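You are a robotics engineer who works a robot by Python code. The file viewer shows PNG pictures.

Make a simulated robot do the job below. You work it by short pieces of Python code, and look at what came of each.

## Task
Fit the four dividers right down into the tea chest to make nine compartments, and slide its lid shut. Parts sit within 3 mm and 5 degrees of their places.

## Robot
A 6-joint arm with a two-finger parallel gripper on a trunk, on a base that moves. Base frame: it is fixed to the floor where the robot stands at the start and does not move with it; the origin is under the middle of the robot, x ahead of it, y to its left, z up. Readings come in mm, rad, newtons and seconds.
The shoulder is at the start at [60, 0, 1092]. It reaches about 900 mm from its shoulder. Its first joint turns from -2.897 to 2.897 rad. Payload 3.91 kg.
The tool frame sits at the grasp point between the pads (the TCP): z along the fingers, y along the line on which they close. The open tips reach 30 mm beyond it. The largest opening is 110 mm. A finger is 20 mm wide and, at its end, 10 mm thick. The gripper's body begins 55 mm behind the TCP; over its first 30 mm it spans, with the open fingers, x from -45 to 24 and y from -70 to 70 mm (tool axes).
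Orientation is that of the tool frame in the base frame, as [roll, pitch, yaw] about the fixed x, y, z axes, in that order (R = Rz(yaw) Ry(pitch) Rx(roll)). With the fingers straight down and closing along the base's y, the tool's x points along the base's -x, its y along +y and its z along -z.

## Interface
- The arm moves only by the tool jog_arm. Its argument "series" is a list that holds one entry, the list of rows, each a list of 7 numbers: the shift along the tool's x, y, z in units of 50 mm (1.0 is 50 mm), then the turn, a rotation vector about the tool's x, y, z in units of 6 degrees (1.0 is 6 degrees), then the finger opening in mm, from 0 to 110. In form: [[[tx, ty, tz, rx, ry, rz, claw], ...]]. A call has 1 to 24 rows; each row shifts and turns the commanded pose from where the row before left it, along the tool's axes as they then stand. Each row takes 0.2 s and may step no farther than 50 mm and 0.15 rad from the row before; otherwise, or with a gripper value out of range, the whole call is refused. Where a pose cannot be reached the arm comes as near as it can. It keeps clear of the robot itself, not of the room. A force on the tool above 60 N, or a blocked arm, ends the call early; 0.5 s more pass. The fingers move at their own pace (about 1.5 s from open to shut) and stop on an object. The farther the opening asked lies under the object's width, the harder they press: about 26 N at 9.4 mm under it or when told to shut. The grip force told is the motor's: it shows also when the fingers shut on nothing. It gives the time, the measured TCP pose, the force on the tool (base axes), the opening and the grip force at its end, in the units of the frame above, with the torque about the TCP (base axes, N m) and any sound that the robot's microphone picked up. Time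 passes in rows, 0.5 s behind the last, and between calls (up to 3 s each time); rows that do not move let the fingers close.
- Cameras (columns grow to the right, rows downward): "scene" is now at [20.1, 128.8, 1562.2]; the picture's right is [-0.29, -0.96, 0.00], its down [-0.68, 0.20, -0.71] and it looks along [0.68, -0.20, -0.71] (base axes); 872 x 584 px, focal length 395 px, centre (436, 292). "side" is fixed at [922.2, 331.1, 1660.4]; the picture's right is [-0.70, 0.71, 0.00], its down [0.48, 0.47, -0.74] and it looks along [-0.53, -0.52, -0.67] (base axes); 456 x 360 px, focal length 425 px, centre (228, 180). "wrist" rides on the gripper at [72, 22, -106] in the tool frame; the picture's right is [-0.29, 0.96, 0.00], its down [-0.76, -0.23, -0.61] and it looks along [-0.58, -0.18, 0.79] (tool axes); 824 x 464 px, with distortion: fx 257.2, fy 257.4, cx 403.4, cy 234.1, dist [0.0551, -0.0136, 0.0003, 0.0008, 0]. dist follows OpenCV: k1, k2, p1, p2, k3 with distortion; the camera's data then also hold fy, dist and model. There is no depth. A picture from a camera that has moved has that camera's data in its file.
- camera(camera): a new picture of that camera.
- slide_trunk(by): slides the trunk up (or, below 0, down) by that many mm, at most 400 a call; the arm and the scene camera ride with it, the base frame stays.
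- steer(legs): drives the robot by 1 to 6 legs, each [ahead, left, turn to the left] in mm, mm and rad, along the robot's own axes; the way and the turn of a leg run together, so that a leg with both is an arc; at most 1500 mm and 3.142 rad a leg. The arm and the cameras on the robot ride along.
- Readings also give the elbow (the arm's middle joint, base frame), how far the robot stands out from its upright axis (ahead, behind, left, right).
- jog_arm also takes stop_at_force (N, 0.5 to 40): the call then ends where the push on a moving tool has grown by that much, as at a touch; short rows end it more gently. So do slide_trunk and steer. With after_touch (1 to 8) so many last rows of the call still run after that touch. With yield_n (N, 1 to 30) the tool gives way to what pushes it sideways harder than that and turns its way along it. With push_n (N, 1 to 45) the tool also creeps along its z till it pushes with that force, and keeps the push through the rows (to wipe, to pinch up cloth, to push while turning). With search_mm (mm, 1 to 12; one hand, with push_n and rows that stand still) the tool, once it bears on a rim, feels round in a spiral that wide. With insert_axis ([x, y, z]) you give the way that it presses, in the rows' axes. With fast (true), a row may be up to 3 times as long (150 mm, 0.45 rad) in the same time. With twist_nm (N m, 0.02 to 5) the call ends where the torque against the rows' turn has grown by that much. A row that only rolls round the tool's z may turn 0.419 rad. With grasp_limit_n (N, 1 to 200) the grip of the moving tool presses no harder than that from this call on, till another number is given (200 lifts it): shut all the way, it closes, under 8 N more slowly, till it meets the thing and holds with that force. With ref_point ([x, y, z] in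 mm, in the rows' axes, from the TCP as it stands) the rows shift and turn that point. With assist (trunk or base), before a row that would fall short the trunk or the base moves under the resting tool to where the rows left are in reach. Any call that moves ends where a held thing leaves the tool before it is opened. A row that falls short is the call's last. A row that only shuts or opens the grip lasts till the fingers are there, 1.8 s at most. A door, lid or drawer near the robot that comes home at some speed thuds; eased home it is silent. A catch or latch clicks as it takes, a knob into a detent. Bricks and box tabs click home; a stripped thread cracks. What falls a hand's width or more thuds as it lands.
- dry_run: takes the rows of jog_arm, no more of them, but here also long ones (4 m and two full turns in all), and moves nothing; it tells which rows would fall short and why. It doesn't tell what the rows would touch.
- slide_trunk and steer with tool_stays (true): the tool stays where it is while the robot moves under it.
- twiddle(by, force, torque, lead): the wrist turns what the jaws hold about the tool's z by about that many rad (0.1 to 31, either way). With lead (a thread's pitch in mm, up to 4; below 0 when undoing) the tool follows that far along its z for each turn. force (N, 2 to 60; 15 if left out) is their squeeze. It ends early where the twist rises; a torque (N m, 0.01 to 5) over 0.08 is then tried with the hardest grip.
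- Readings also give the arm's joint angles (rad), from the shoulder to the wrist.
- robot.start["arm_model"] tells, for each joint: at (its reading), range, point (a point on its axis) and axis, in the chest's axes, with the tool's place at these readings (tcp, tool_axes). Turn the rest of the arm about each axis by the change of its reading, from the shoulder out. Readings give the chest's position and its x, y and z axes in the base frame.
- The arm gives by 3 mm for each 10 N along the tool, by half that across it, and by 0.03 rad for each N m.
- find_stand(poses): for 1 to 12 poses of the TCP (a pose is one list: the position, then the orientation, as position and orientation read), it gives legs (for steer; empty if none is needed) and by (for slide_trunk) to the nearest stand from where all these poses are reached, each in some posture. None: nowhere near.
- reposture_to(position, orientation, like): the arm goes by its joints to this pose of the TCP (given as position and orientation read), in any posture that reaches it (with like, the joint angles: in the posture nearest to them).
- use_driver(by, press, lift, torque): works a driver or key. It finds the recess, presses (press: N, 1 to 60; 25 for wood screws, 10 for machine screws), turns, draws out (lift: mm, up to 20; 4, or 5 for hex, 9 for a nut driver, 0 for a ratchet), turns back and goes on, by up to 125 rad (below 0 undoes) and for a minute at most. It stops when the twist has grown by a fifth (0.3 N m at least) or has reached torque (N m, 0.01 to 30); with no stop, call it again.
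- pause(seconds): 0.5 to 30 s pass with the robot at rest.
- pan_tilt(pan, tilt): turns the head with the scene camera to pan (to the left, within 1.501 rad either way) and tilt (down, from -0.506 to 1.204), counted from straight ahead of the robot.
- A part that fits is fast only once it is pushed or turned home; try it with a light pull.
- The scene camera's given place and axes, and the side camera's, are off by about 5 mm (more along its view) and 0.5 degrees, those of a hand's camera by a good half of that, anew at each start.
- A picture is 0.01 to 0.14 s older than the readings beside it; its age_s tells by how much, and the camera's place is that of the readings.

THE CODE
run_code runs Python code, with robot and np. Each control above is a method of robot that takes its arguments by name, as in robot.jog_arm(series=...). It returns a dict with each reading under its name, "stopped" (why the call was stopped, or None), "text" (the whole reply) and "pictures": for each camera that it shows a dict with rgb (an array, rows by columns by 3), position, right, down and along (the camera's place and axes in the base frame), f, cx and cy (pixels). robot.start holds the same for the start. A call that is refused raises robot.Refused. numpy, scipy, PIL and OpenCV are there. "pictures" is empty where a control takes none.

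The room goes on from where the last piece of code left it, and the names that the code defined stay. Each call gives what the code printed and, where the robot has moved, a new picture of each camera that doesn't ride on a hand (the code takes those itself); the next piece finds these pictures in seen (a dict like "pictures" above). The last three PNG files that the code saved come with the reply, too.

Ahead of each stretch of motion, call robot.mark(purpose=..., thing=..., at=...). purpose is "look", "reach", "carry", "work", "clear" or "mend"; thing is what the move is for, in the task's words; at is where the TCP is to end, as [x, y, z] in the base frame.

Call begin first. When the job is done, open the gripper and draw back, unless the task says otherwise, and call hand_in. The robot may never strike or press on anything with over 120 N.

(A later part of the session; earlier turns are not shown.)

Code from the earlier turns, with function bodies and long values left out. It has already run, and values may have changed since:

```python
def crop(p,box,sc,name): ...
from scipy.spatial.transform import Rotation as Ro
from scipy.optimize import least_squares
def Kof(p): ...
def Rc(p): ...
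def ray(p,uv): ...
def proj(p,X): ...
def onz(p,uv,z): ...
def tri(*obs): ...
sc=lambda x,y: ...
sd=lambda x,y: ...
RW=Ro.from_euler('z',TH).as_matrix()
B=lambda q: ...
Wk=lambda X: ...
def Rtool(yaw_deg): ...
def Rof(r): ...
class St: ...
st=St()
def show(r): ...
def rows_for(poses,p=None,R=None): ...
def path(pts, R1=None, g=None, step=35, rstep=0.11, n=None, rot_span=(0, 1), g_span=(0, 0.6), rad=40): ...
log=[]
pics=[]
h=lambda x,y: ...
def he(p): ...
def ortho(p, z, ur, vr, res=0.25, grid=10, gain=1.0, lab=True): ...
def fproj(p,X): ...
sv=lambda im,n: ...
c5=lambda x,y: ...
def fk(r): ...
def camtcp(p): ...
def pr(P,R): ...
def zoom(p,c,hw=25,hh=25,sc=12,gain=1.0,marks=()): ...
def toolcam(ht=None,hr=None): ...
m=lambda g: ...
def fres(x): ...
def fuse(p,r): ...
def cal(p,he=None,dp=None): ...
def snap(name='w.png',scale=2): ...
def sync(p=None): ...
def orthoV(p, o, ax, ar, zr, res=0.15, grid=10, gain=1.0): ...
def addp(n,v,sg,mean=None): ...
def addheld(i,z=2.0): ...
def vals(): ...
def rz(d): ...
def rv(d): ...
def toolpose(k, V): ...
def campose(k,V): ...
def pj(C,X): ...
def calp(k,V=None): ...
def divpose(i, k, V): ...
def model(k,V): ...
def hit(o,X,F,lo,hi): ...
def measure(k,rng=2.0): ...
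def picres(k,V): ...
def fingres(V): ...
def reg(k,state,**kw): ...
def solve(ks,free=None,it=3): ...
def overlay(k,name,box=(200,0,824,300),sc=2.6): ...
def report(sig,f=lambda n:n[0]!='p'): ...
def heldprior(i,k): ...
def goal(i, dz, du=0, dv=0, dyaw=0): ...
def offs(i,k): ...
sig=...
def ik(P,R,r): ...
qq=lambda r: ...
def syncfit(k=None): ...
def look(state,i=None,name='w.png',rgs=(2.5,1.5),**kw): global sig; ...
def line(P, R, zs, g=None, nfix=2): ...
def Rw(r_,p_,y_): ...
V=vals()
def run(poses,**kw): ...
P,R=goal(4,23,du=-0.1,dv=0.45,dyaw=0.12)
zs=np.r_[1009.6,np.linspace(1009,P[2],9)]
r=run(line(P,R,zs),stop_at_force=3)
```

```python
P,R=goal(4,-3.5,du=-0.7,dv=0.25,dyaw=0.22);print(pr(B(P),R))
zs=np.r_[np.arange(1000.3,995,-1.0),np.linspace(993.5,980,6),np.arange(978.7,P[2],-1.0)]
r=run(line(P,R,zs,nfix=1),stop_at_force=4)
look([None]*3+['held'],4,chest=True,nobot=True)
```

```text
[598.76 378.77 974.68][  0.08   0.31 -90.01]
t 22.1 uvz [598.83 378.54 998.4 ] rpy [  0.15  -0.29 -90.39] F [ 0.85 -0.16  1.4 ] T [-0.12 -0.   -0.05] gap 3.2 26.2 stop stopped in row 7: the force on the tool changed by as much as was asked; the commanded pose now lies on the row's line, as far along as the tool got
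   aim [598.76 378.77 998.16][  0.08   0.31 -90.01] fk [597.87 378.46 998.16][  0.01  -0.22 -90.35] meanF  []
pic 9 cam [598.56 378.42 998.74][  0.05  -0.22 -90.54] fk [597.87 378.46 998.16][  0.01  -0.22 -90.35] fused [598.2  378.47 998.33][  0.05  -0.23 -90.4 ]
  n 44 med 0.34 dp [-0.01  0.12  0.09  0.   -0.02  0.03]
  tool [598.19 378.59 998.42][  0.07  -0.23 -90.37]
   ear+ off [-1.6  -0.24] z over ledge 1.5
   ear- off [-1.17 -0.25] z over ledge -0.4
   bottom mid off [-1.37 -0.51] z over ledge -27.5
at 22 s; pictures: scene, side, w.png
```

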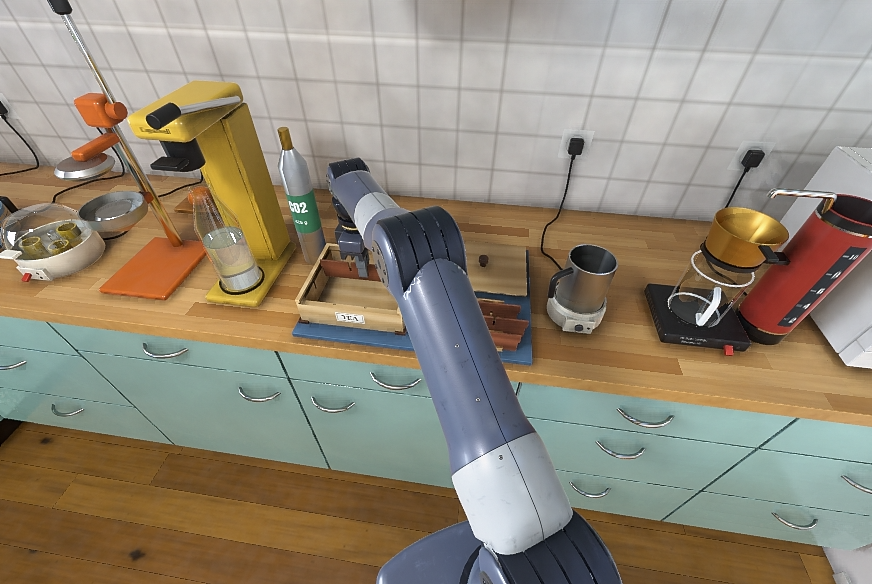

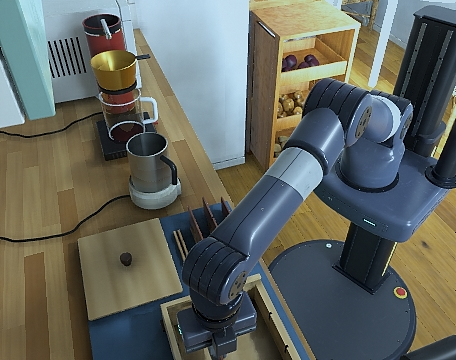

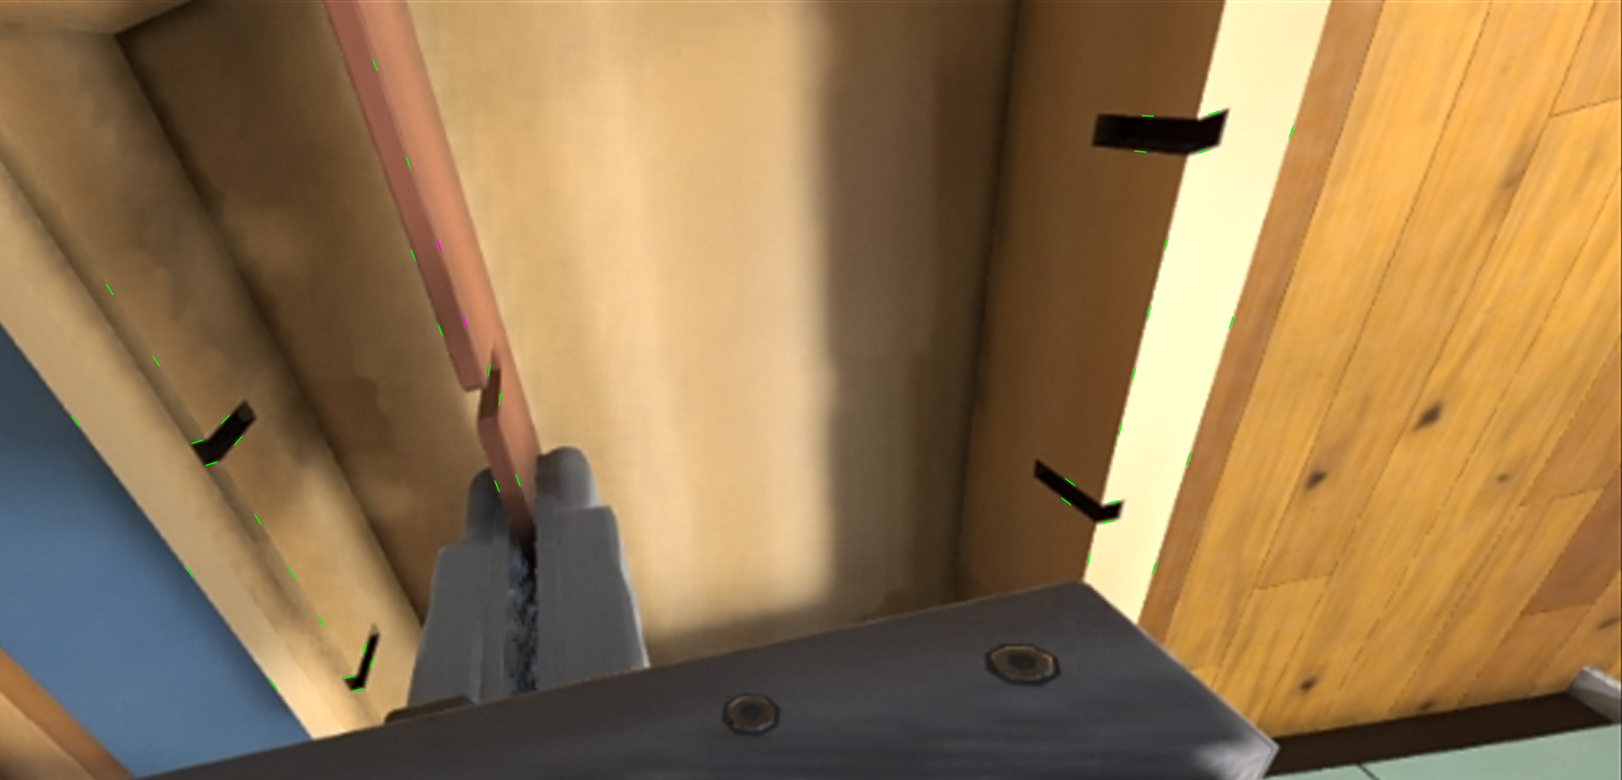

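```python
def heldnow(i,k,kref):
    # change of the divider in the fingers between pictures kref and k (ry about the pads, rz, y, x)
    V=vals()
    ref={}
    for m,x in zip(pics[kref]['meas'],picres(kref,V)):
        if m[0].startswith('d%d'%i) and '_tn' not in m[0]: ref.setdefault(m[0],[]).append(x*m[5])
    def VV(x):
        V2=dict(V);V2['h%dry'%i]+=x[0];V2['h%dx'%i]+=-15*np.radians(x[0])+x[3];V2['h%drz'%i]+=x[1];V2['h%dy'%i]+=x[2];V2['h%dz'%i]+=x[4];return V2
    def f(x):
        return np.r_[[(r_*m[5]-np.median(ref[m[0]]))/.08 for m,r_ in zip(pics[k]['meas'],picres(k,VV(x))) if m[0] in ref],x/np.array([2,.2,.1,.3,.5])]
    o=least_squares(f,np.zeros(5),loss='soft_l1');print('  in-hand change ry,rz,y,x,z',o.x,'n',len(o.fun)-5);return VV(o.x)
measure(9,3)
for k in (7,8,9):
    print(k,[(m[0][3:],round(float(x*m[5]),2)) for m,x in zip(pics[k]['meas'],picres(k,vals())) if m[0].startswith('d4')]);heldnow(4,k,6)
sv(np.hstack([zoom(pics[k],(365,90),48,90,5,gain=1.1) for k in(6,8,9)]),'a.png')
for l in log[-5:]: print(l[2]['joint angles'],1000*(qq(l[2])-ik(l[0],l[1],l[2])))
```

```text
7 [('tf1', 0.25), ('tn1', -0.36), ('bn1', 0.12), ('tf2', -0.01), ('tf2', -0.04), ('tf2', -0.09), ('tf2', -0.13), ('tn2', -0.66), ('tn2', -0.77), ('tn2', 0.11), ('bn2', 0.0), ('bn2', -0.02), ('bn2', -0.1), ('bn2', -0.14), ('s1-1', -0.25), ('s11', 0.17)]
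  in-hand change ry,rz,y,x,z [ 0.01  0.04 -0.01  0.04  0.02] n 12
8 [('tf1', 0.34), ('tn1', -0.32), ('bn1', 0.13), ('tf2', 0.05), ('tf2', 0.03), ('tf2', 0.02), ('tf2', -0.05), ('tn2', -0.64), ('tn2', -0.71), ('tn2', 0.33), ('tn2', 0.48), ('bn2', 0.01), ('bn2', 0.02), ('bn2', -0.08), ('bn2', -0.1), ('s1-1', -0.25), ('s11', 0.16)]
  in-hand change ry,rz,y,x,z [ 0.07  0.05 -0.01  0.04 -0.1 ] n 12
9 [('tf1', 0.01), ('tn1', -0.5), ('tf2', -0.19), ('tf2', -0.27), ('tf2', -2.06), ('tf2', -2.25), ('tn2', -0.92), ('tn2', -1.09), ('tn2', -0.14), ('tn2', -0.09), ('s1-1', -0.44), ('s11', -0.09)]
  in-hand change ry,rz,y,x,z [-1.68  0.27 -0.03 -0.11 -0.31] n 7
[-0.138, 1.112, 0.0, 0.492, 0.005, 1.525, -0.997] [-0.05  4.02 -7.48  2.04 -2.29 -4.34]
[-0.138, 1.11, 0.0, 0.501, 0.0, 1.529, -0.99] [-1.    1.52 -5.94 -2.95  9.69  4.08]
[-0.136, 1.124, 0.0, 0.536, 0.002, 1.477, -0.991] [  1.01  -3.55 -12.25  -1.28  17.74   3.6 ]
[-0.138, 1.134, 0.0, 0.541, 0.002, 1.463, -0.99] [-0.63  2.64 -8.58 -1.77  8.33  6.1 ]
[-0.14, 1.133, 0.0, 0.555, -0.003, 1.454, -0.988] [-2.58  1.29 -2.54 -7.1   7.31  9.43]
at 22 s; pictures: a.png
```

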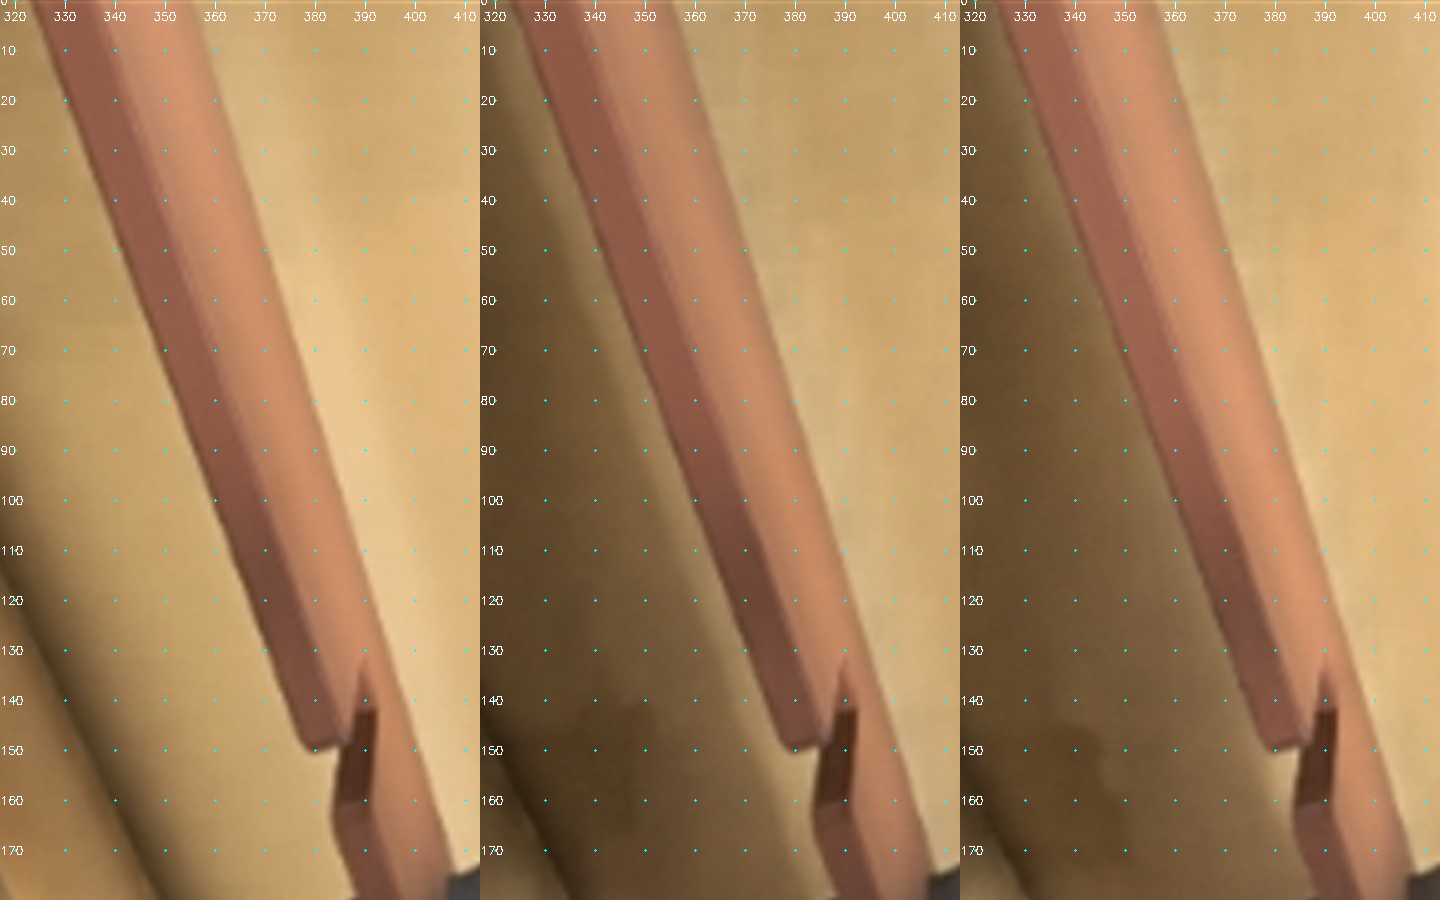

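```python
measure(9,1.5);pics[9]['drop']=('d4_tf','d4_tn');measure(9,1.5)
R=Rw(0.1,0.15,-90.08)
ps=[(B((u,378.7,z)),R,0) for u,z in [(599.2,998.2),(599.6,998.2),(599.8,998.0),(599.7,997.6),(599.5,997),(599.4,996),(599.4,995)]]
ps+=[(B((599.4,378.6,z)),R,0) for z in np.r_[np.linspace(993.3,980,7),np.arange(978.7,974.5,-1.0)]]
r=run(ps,stop_at_force=4)
look([None]*3+['held'],4,chest=True,nobot=True,drop=('d4_tf','d4_tn'))
```

```text
t 26.3 uvz [599.59 378.79 977.6 ] rpy [  0.09   0.34 -90.39] F [-0.1  -0.27  0.2 ] T [ 0.02 -0.01 -0.05] gap 3.2 25.6 stop stopped in row 19: the force on the tool changed by as much as was asked; the commanded pose now lies on the row's line, as far along as the tool got
   aim [599.4  378.6  978.69][  0.1    0.15 -90.08] fk [599.16 378.03 978.69][  0.15   0.42 -90.25] meanF  []
pic 10 cam [600.12 376.01 977.69][  0.1    0.28 -90.25] fk [599.16 378.03 978.69][  0.15   0.42 -90.25] fused [599.44 377.78 978.27][  0.13   0.38 -90.28]
  n 35 med 0.26 dp [-0.09  0.09 -0.21  0.01  0.01 -0.  ]
  tool [599.35 377.87 978.06][  0.11   0.39 -90.28]
   ear+ off [-0.23 -0.59] z over ledge -20.2
   ear- off [-0.11 -0.59] z over ledge -19.9
   bottom mid off [-0.15 -0.56] z over ledge -48.1
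at 26 s; pictures: scene, side, w.png
```

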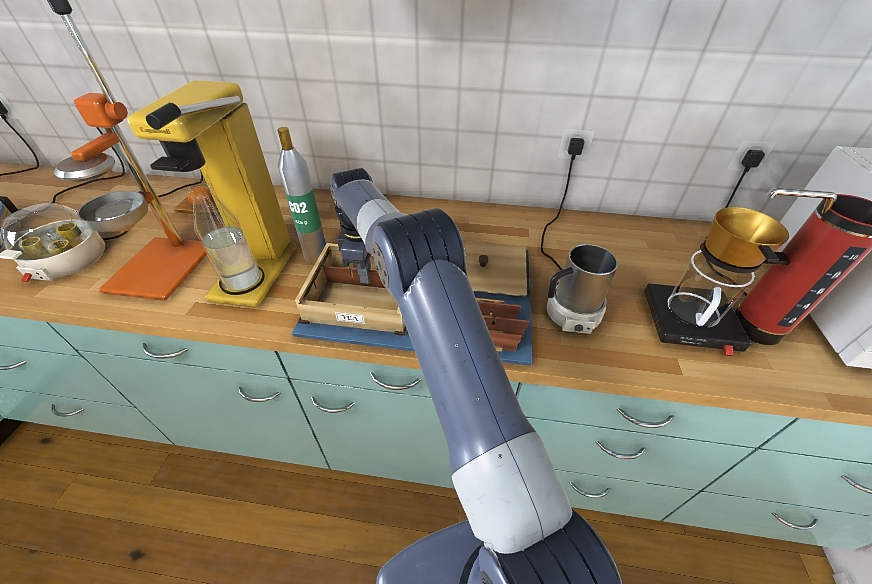

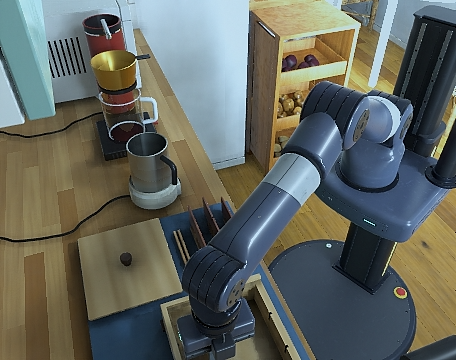

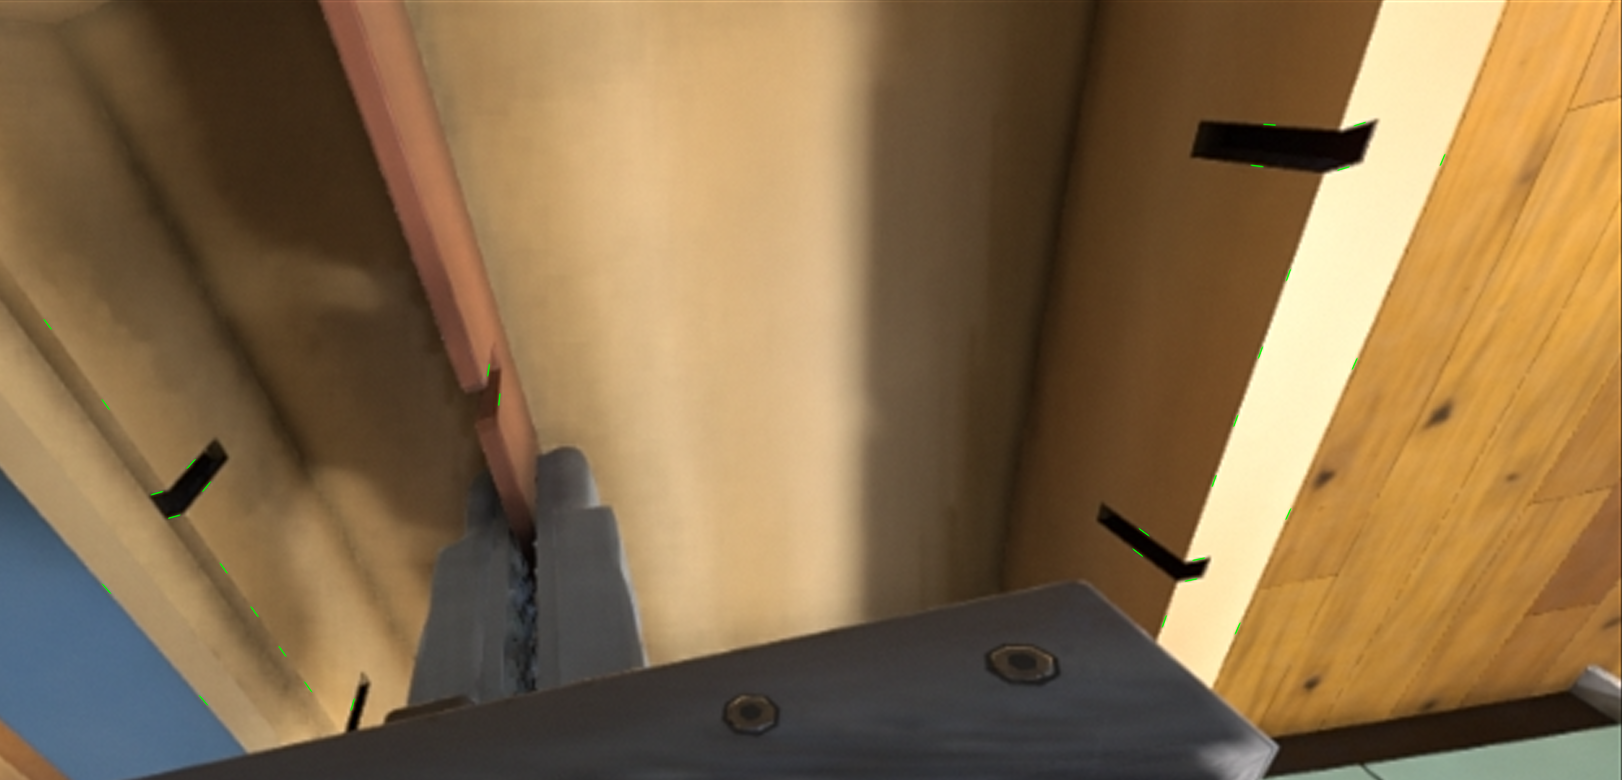

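```python
robot.mark(purpose='work',thing='press first long divider right down',at=[float(x) for x in B((599.4,378.9,977.5))])
r=run([(B((599.4,378.9,z)),st.R,0) for z in (977.2,976,976,976)])
look([None]*3+['held'],4,chest=True,nobot=True,drop=('d4_tf','d4_tn'))
```

```text
t 27.2 uvz [598.75 378.95 978.3 ] rpy [  0.09   0.34 -90.28] F [-1.81 -0.85  6.  ] T [-0.02  0.1  -0.04] gap 3.2 26.2 stop None
   aim [599.4 378.9 976. ][  0.1    0.15 -90.08] fk [599.66 378.62 978.84][  0.13   0.39 -90.24] meanF [-1.42 -0.22  5.89] []
pic 11 cam [599.15 378.56 980.06][  0.08   0.34 -90.12] fk [599.66 378.62 978.84][  0.13   0.39 -90.24] fused [599.37 378.68 978.98][  0.11   0.37 -90.22]
  n 35 med 0.25 dp [ 0.13 -0.02 -0.71  0.01  0.01 -0.01]
  tool [599.51 378.66 978.26][  0.1    0.38 -90.23]
   ear+ off [0.04 0.25] z over ledge -20.3
   ear- off [-0.01  0.25] z over ledge -20.0
   bottom mid off [0.04 0.29] z over ledge -48.1
at 27 s; pictures: scene, side, w.png
```

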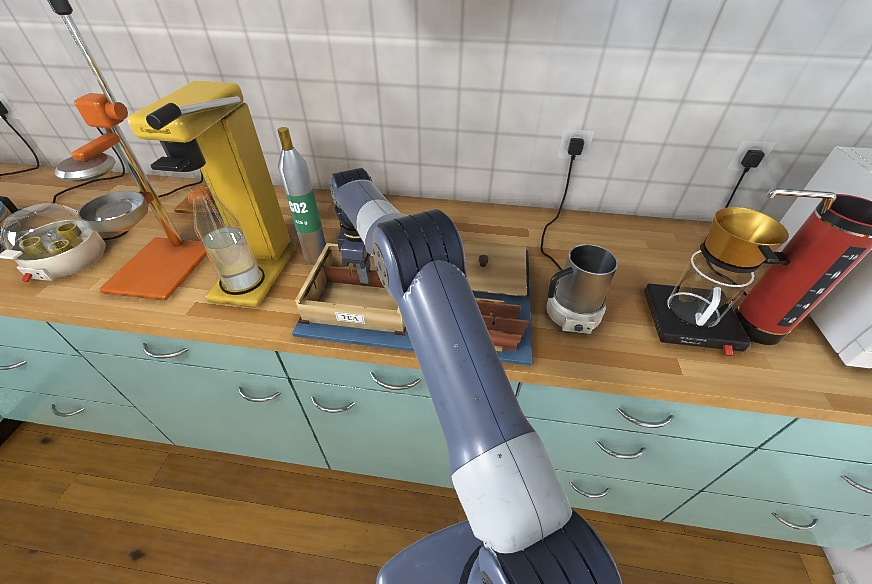

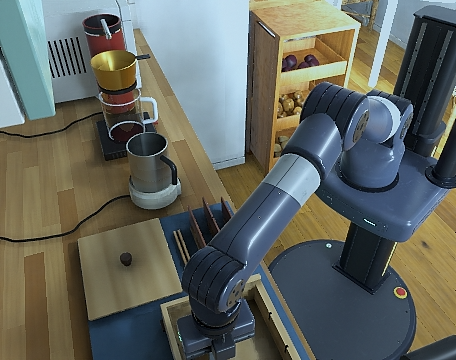

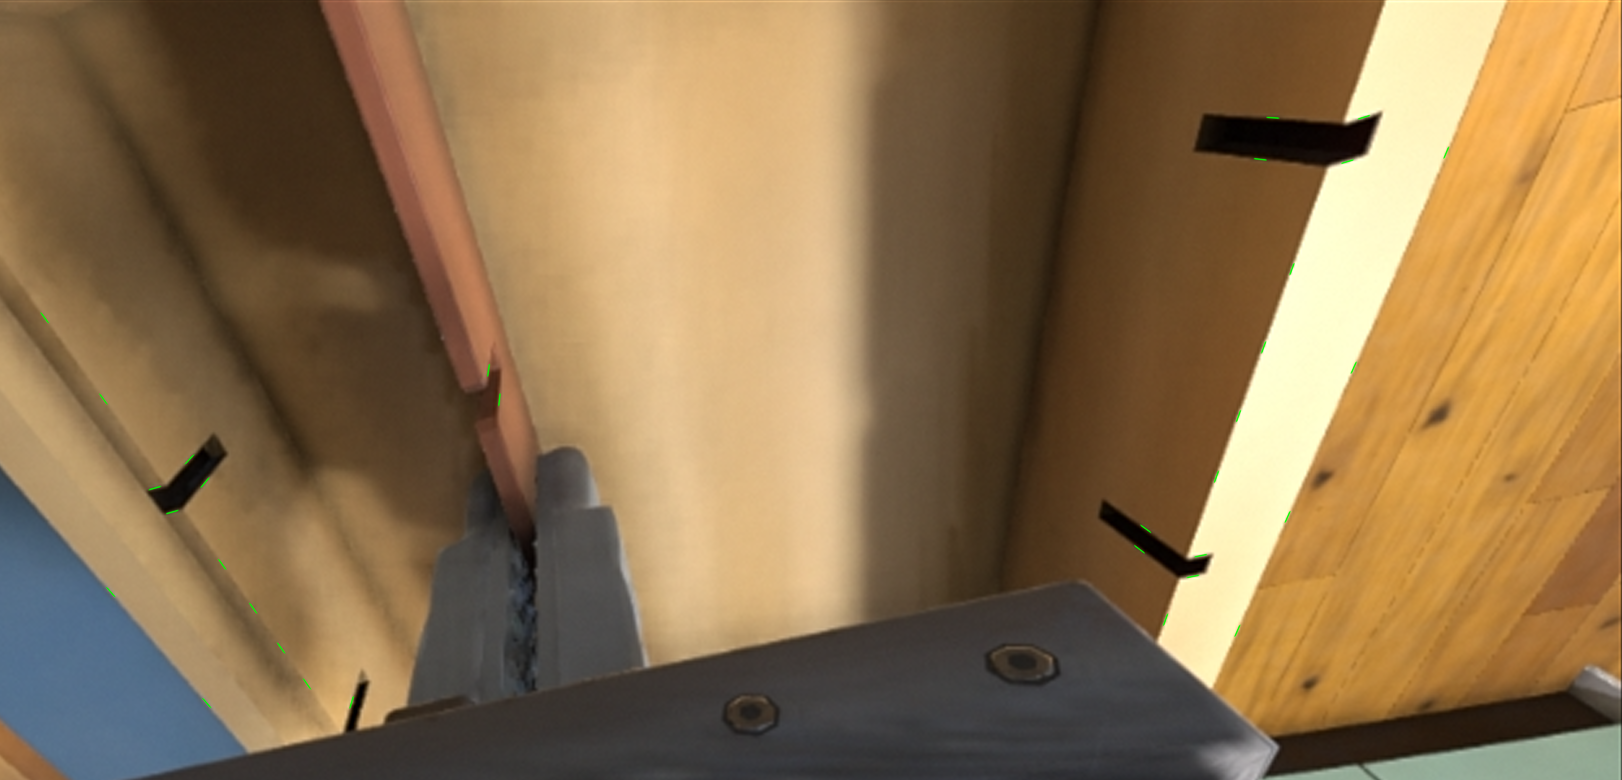

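```python
L3=lambda q:[float(x) for x in B(q)]
def release(zup=1022,g=20):
    q=Wk(st.p);z0=Wk(fk(st.last)[0])[2]
    ps=[(B((q[0],q[1],z0-0.8)),st.R,g)]*3
    ps+=[(B((q[0],q[1],z0+(zup-z0)*f)),st.R,g) for f in (.15,.45,.78,1)]
    return run(ps)
robot.mark(purpose='clear',thing='first long divider',at=L3((599.4,378.9,1022)))
r=release()
robot.mark(purpose='reach',thing='second long divider (slots up)',at=L3((505.6,115.4,971.5)))
ps=path([(590,355,1060),(505.8,116.1,1060),(505.8,116.1,971.5)],Rw(0.05,0.05,-90.15),g=20,step=36,rad=45)
print(len(ps))
r=run(ps)
k=look(['rack']*3+[None]);V=vals();print([V[n] for n in('r2u','r2v','r2yaw','zr')])
```

```text
t 29.1 uvz [ 598.38  378.55 1022.4 ] rpy [  0.15   0.34 -90.22] F [ 0.66 -0.47  0.  ] T [ 0.01 -0.   -0.02] gap 20.2 0.1 stop None
   aim [ 599.4  378.9 1022. ][  0.1    0.15 -90.08] fk [ 598.24  379.   1023.  ][  0.14   0.41 -90.22] meanF  []
14
t 32.3 uvz [506.72 117.01 972.4 ] rpy [  0.26   0.   -90.22] F [-0.4   0.15  0.2 ] T [ 0.03  0.05 -0.01] gap 20.2 0.1 stop None
   aim [505.8 116.1 971.5][  0.05   0.05 -90.15] fk [506.73 115.99 972.31][  0.27   0.04 -90.2 ] meanF  []
pic 12 cam [506.13 113.95 971.57][  0.09  -0.05 -90.29] fk [506.73 115.99 972.31][  0.27   0.04 -90.2 ] fused [506.61 115.79 972.18][  0.23   0.01 -90.22]
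  n 47 med 0.82 dp [-0.22  0.08 -0.44  0.    0.01 -0.02]
  tool [506.39 115.87 971.74][  0.22   0.02 -90.24]
[np.float64(505.92249486781526), np.float64(115.68968849269422), np.float64(-0.2641848396028789), np.float64(970.0886812303149)]
at 32 s; pictures: scene, side, w.png
```

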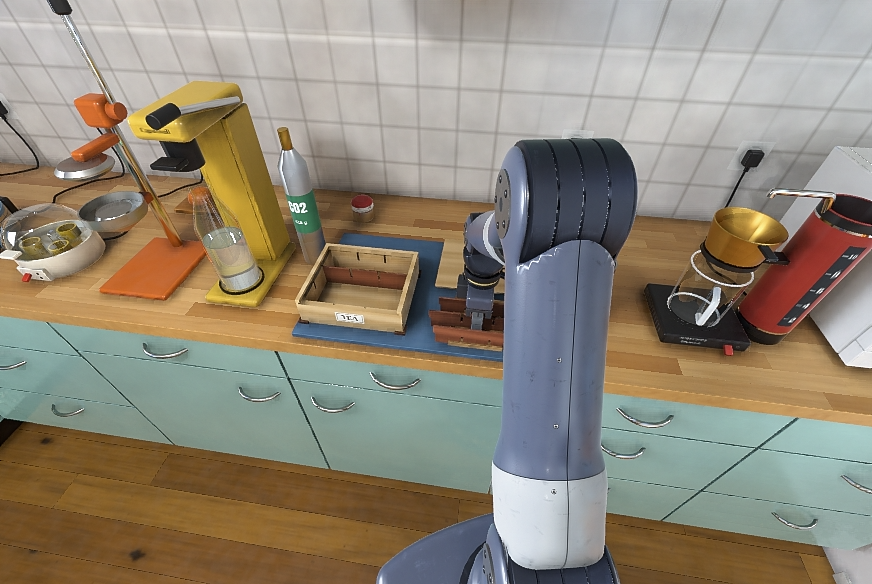

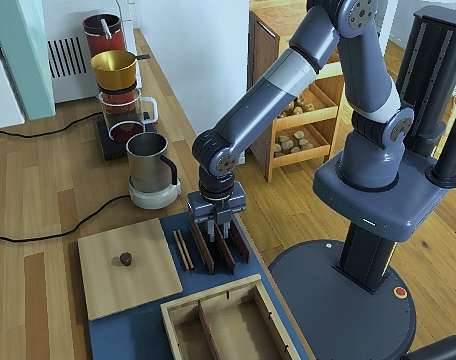

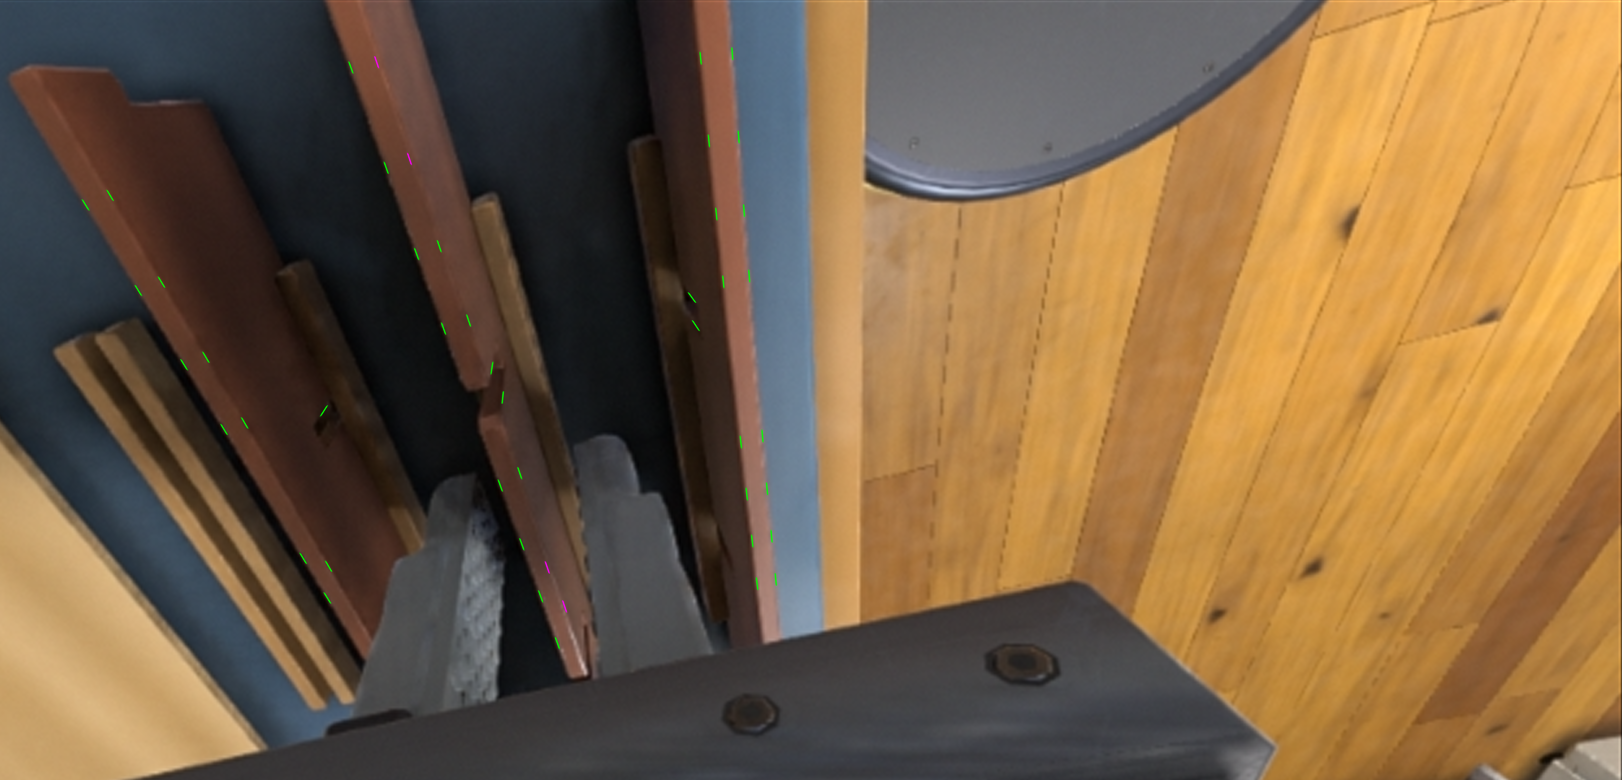

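```python
def addin(i):
    for n,sg in[('u',.5),('v',.6),('z',1.5),('yaw',.3)]: addp('i%d%s'%(i,n),0,sg)
addin(4)
r=run([(st.p+B((-.3,-.2,0)),st.R,0)]*4)
heldprior(2,k)
k=look(['rack','held','rack',None],nobot=True);heldprior(2,k);solve(range(k+1),it=2)
assert 2<r['finger_gap']<4.5
P,R=goal(2,55,dv=0.3);print(pr(B(P),R))
robot.mark(purpose='carry',thing='second long divider (slots up)',at=L3(goal(2,0)[0]))
q=Wk(st.p)
ps=path([(q[0],q[1],1072),(P[0],P[1],1072),P],R,step=32,rad=40);print(len(ps))
r=run(ps)
k=look([None,'held',None,'in'],2,chest=True);report(sig,lambda n:n[0] in 'ci' or n[:2] in('h2','he'))
```

```text
t 33.4 uvz [506.33 117.38 972.8 ] rpy [  0.15   0.   -90.22] F [-0.34 -0.93  0.9 ] T [ 0.    0.01 -0.04] gap 3.7 25.6 stop None
   aim [505.5 115.9 971.5][  0.05   0.05 -90.15] fk [506.38 116.86 973.23][  0.27   0.04 -90.2 ] meanF [ 0.07 -0.2  -0.04] []
held prior [0.18 0.47 1.65] [-0.22  0.02  0.03]
pic 13 cam [505.71 114.28 971.99][  0.04  -0.1  -90.27] fk [506.38 116.86 973.23][  0.27   0.04 -90.2 ] fused [506.23 116.45 972.89][  0.2    0.   -90.22]
  n 45 med 0.86 dp [-0.16 -0.11 -0.55 -0.    0.02  0.  ]
  tool [506.07 116.34 972.34][  0.18   0.   -90.21]
held prior [0.6  0.09 1.95] [-0.18  0.    0.06]
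[ 544.07  379.14 1034.87][  0.02  -0.01 -90.24]
16
t 37.2 uvz [ 544.35  380.61 1034.6 ] rpy [  0.15   0.   -90.22] F [-0.67  0.02 -0.2 ] T [-0.04  0.03  0.01] gap 3.7 26.3 stop None
   aim [ 544.07  379.14 1034.87][  0.02  -0.01 -90.24] fk [ 543.72  379.51 1035.42][  0.09  -0.1  -90.29] meanF  []
pic 14 cam [ 544.18  379.54 1035.08][  0.19  -0.07 -90.36] fk [ 543.72  379.51 1035.42][  0.09  -0.1  -90.29] fused [ 543.93  379.74 1035.19][  0.12  -0.07 -90.29]
  n 72 med 0.23 dp [-0.16  0.32 -0.09  0.01  0.01  0.06]
  tool [ 543.78  380.05 1035.1 ][  0.11  -0.06 -90.23]
   ear+ off [-0.17  1.26] z over ledge 35.3
   ear- off [-0.54  1.26] z over ledge 35.1
   bottom mid off [-0.35  1.23] z over ledge 7.2
he0=-3.69(0.26) he1=-2.38(0.17) he2=3.59(0.52) he3=0.19(0.03) he4=-0.07(0.03) he5=-0.01(0.07) cu=571.78(0.16) cv=378.10(0.29) cz=978.02(0.56) cyaw=-0.26(0.08) i4u=0.01(0.28) i4v=0.42(0.18) i4z=-1.39(0.63) i4yaw=0.08(0.08) h2x=0.54(0.18) h2y=-0.08(0.12) h2z=1.92(0.28) h2rx=-0.09(0.14) h2ry=-0.00(0.10) h2rz=-0.08(0.09)
at 37 s; pictures: scene, side, w.png
```

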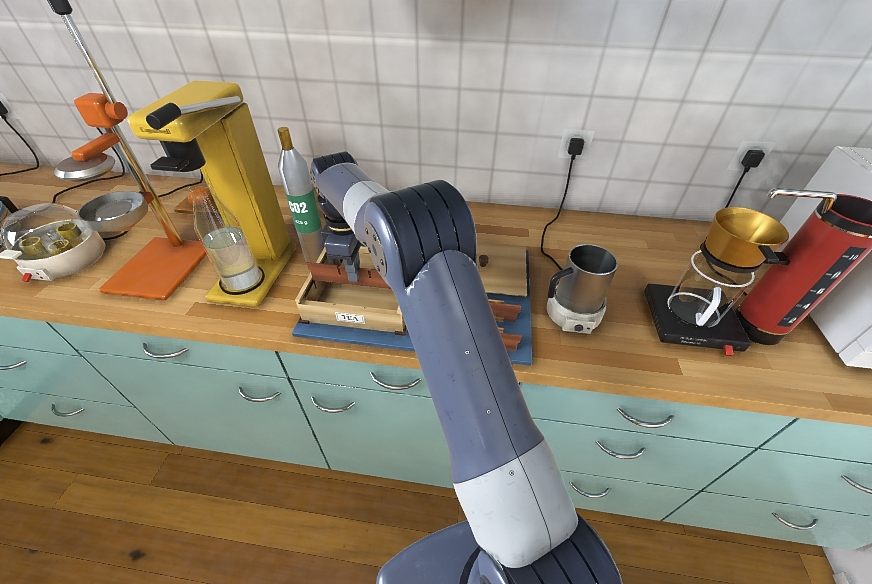

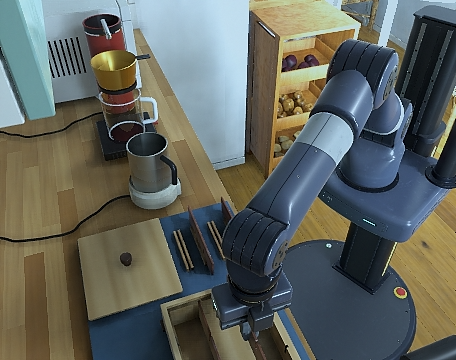

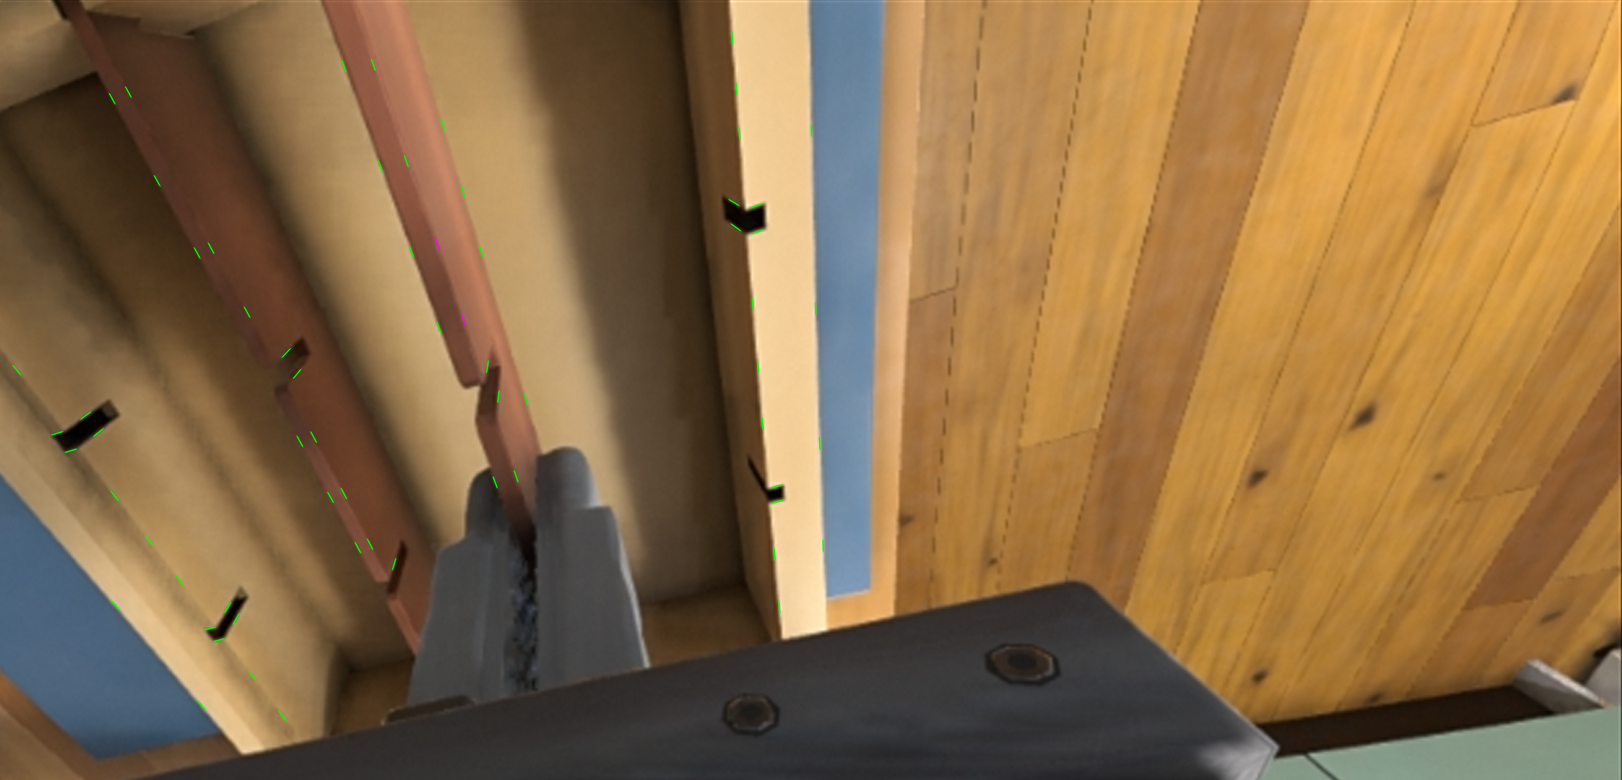

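```python
P,R=goal(2,23,dv=-0.25,du=0.1);print(pr(B(P),R))
zs=np.r_[np.arange(1033.8,1025,-1.4),np.linspace(1023,1014,4),np.linspace(1012.5,P[2],7)]
r=run(line(P,R,zs,nfix=1),stop_at_force=3)
k=look([None,'held',None,'in'],2,chest=True)
```

```text
[ 544.23  378.52 1002.93][  0.09  -0.   -90.34]
t 41.3 uvz [ 543.9   378.97 1002.8 ] rpy [  0.26   0.   -90.22] F [ 0.68  0.21 -0.7 ] T [ 0.01 -0.    0.01] gap 3.7 26.4 stop None
   aim [ 544.23  378.52 1002.93][  0.09  -0.   -90.34] fk [ 543.88  378.21 1003.41][  0.18  -0.03 -90.22] meanF  []
pic 15 cam [ 544.11  377.27 1003.66][  0.25  -0.11 -90.26] fk [ 543.88  378.21 1003.41][  0.18  -0.03 -90.22] fused [ 543.93  378.17 1003.34][  0.21  -0.04 -90.23]
  n 78 med 0.43 dp [-0.01  0.24  0.3  -0.01  0.02  0.02]
  tool [ 543.92  378.41 1003.63][  0.19  -0.06 -90.21]
   ear+ off [ 0.08 -0.34] z over ledge 3.8
   ear- off [-0.48 -0.34] z over ledge 3.6
   bottom mid off [-0.17 -0.37] z over ledge -24.3
at 41 s; pictures: scene, side, w.png
```

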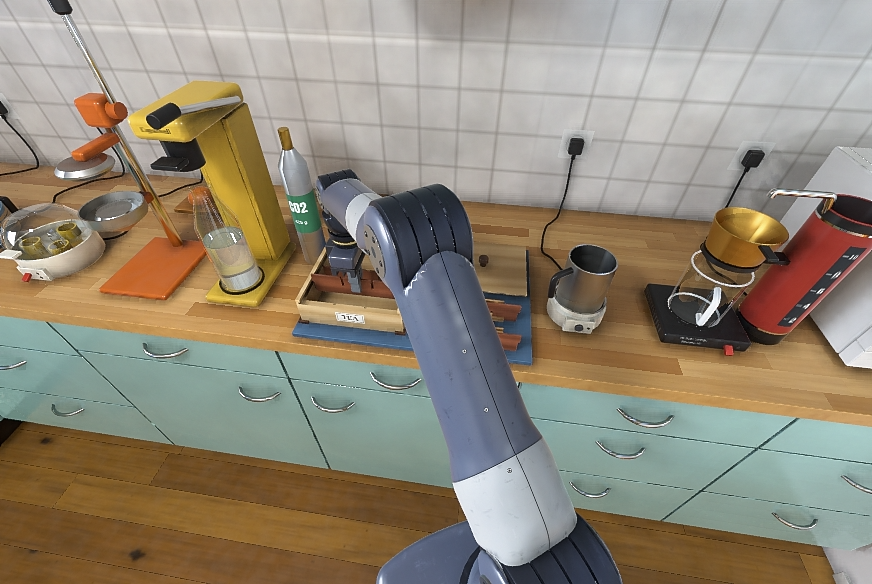

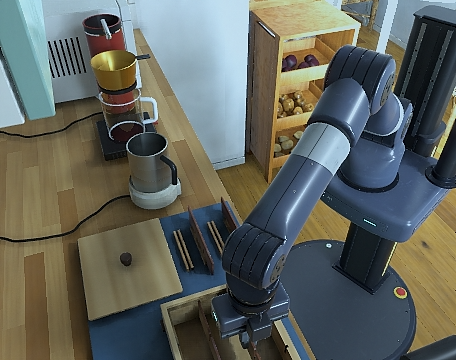

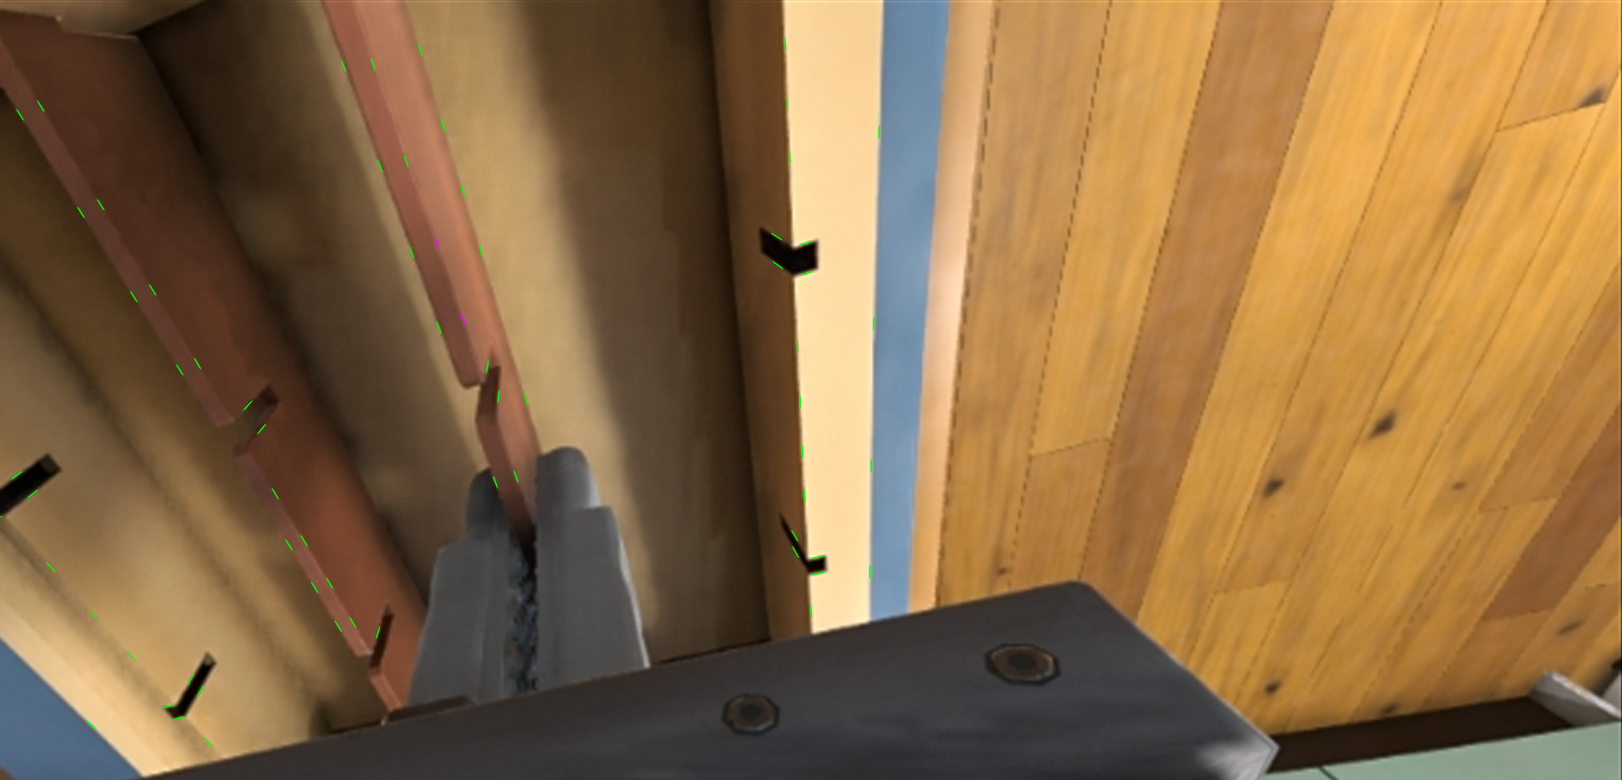

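```python
zs=np.r_[np.arange(1002,997,-1.0),np.linspace(996,982,6),np.arange(980.7,976.5,-1.0)]
P=Wk(st.p)+(0.1,0.25,0)
r=run(line(P,st.R,zs,nfix=2),stop_at_force=4.5)
k=look([None,'held',None,'in'],2,chest=True,nobot=True)
```

```text
t 43.4 uvz [545.08 379.52 999.8 ] rpy [  0.15  -0.11 -90.22] F [-0.4  -0.08 -0.8 ] T [ 0.05  0.03 -0.01] gap 3.7 26.0 stop stopped in row 8: the force on the tool changed by as much as was asked; the commanded pose now lies on the row's line, as far along as the tool got
   aim [544.33 378.77 999.11][  0.09  -0.   -90.34] fk [544.56 378.63 999.11][  0.18  -0.03 -90.23] meanF  []
pic 16 cam [543.18 376.79 997.97][  0.02  -0.03 -90.34] fk [544.56 378.63 999.11][  0.18  -0.03 -90.23] fused [544.39 378.44 999.02][  0.14  -0.04 -90.25]
  n 72 med 0.57 dp [ 0.04  0.06 -0.09 -0.02  0.04  0.02]
  tool [544.43 378.49 998.93][  0.1   -0.07 -90.23]
   ear+ off [ 0.54 -0.22] z over ledge -1.0
   ear- off [ 0.02 -0.22] z over ledge -1.3
   bottom mid off [ 0.28 -0.26] z over ledge -29.2
at 43 s; pictures: scene, side, w.png
```

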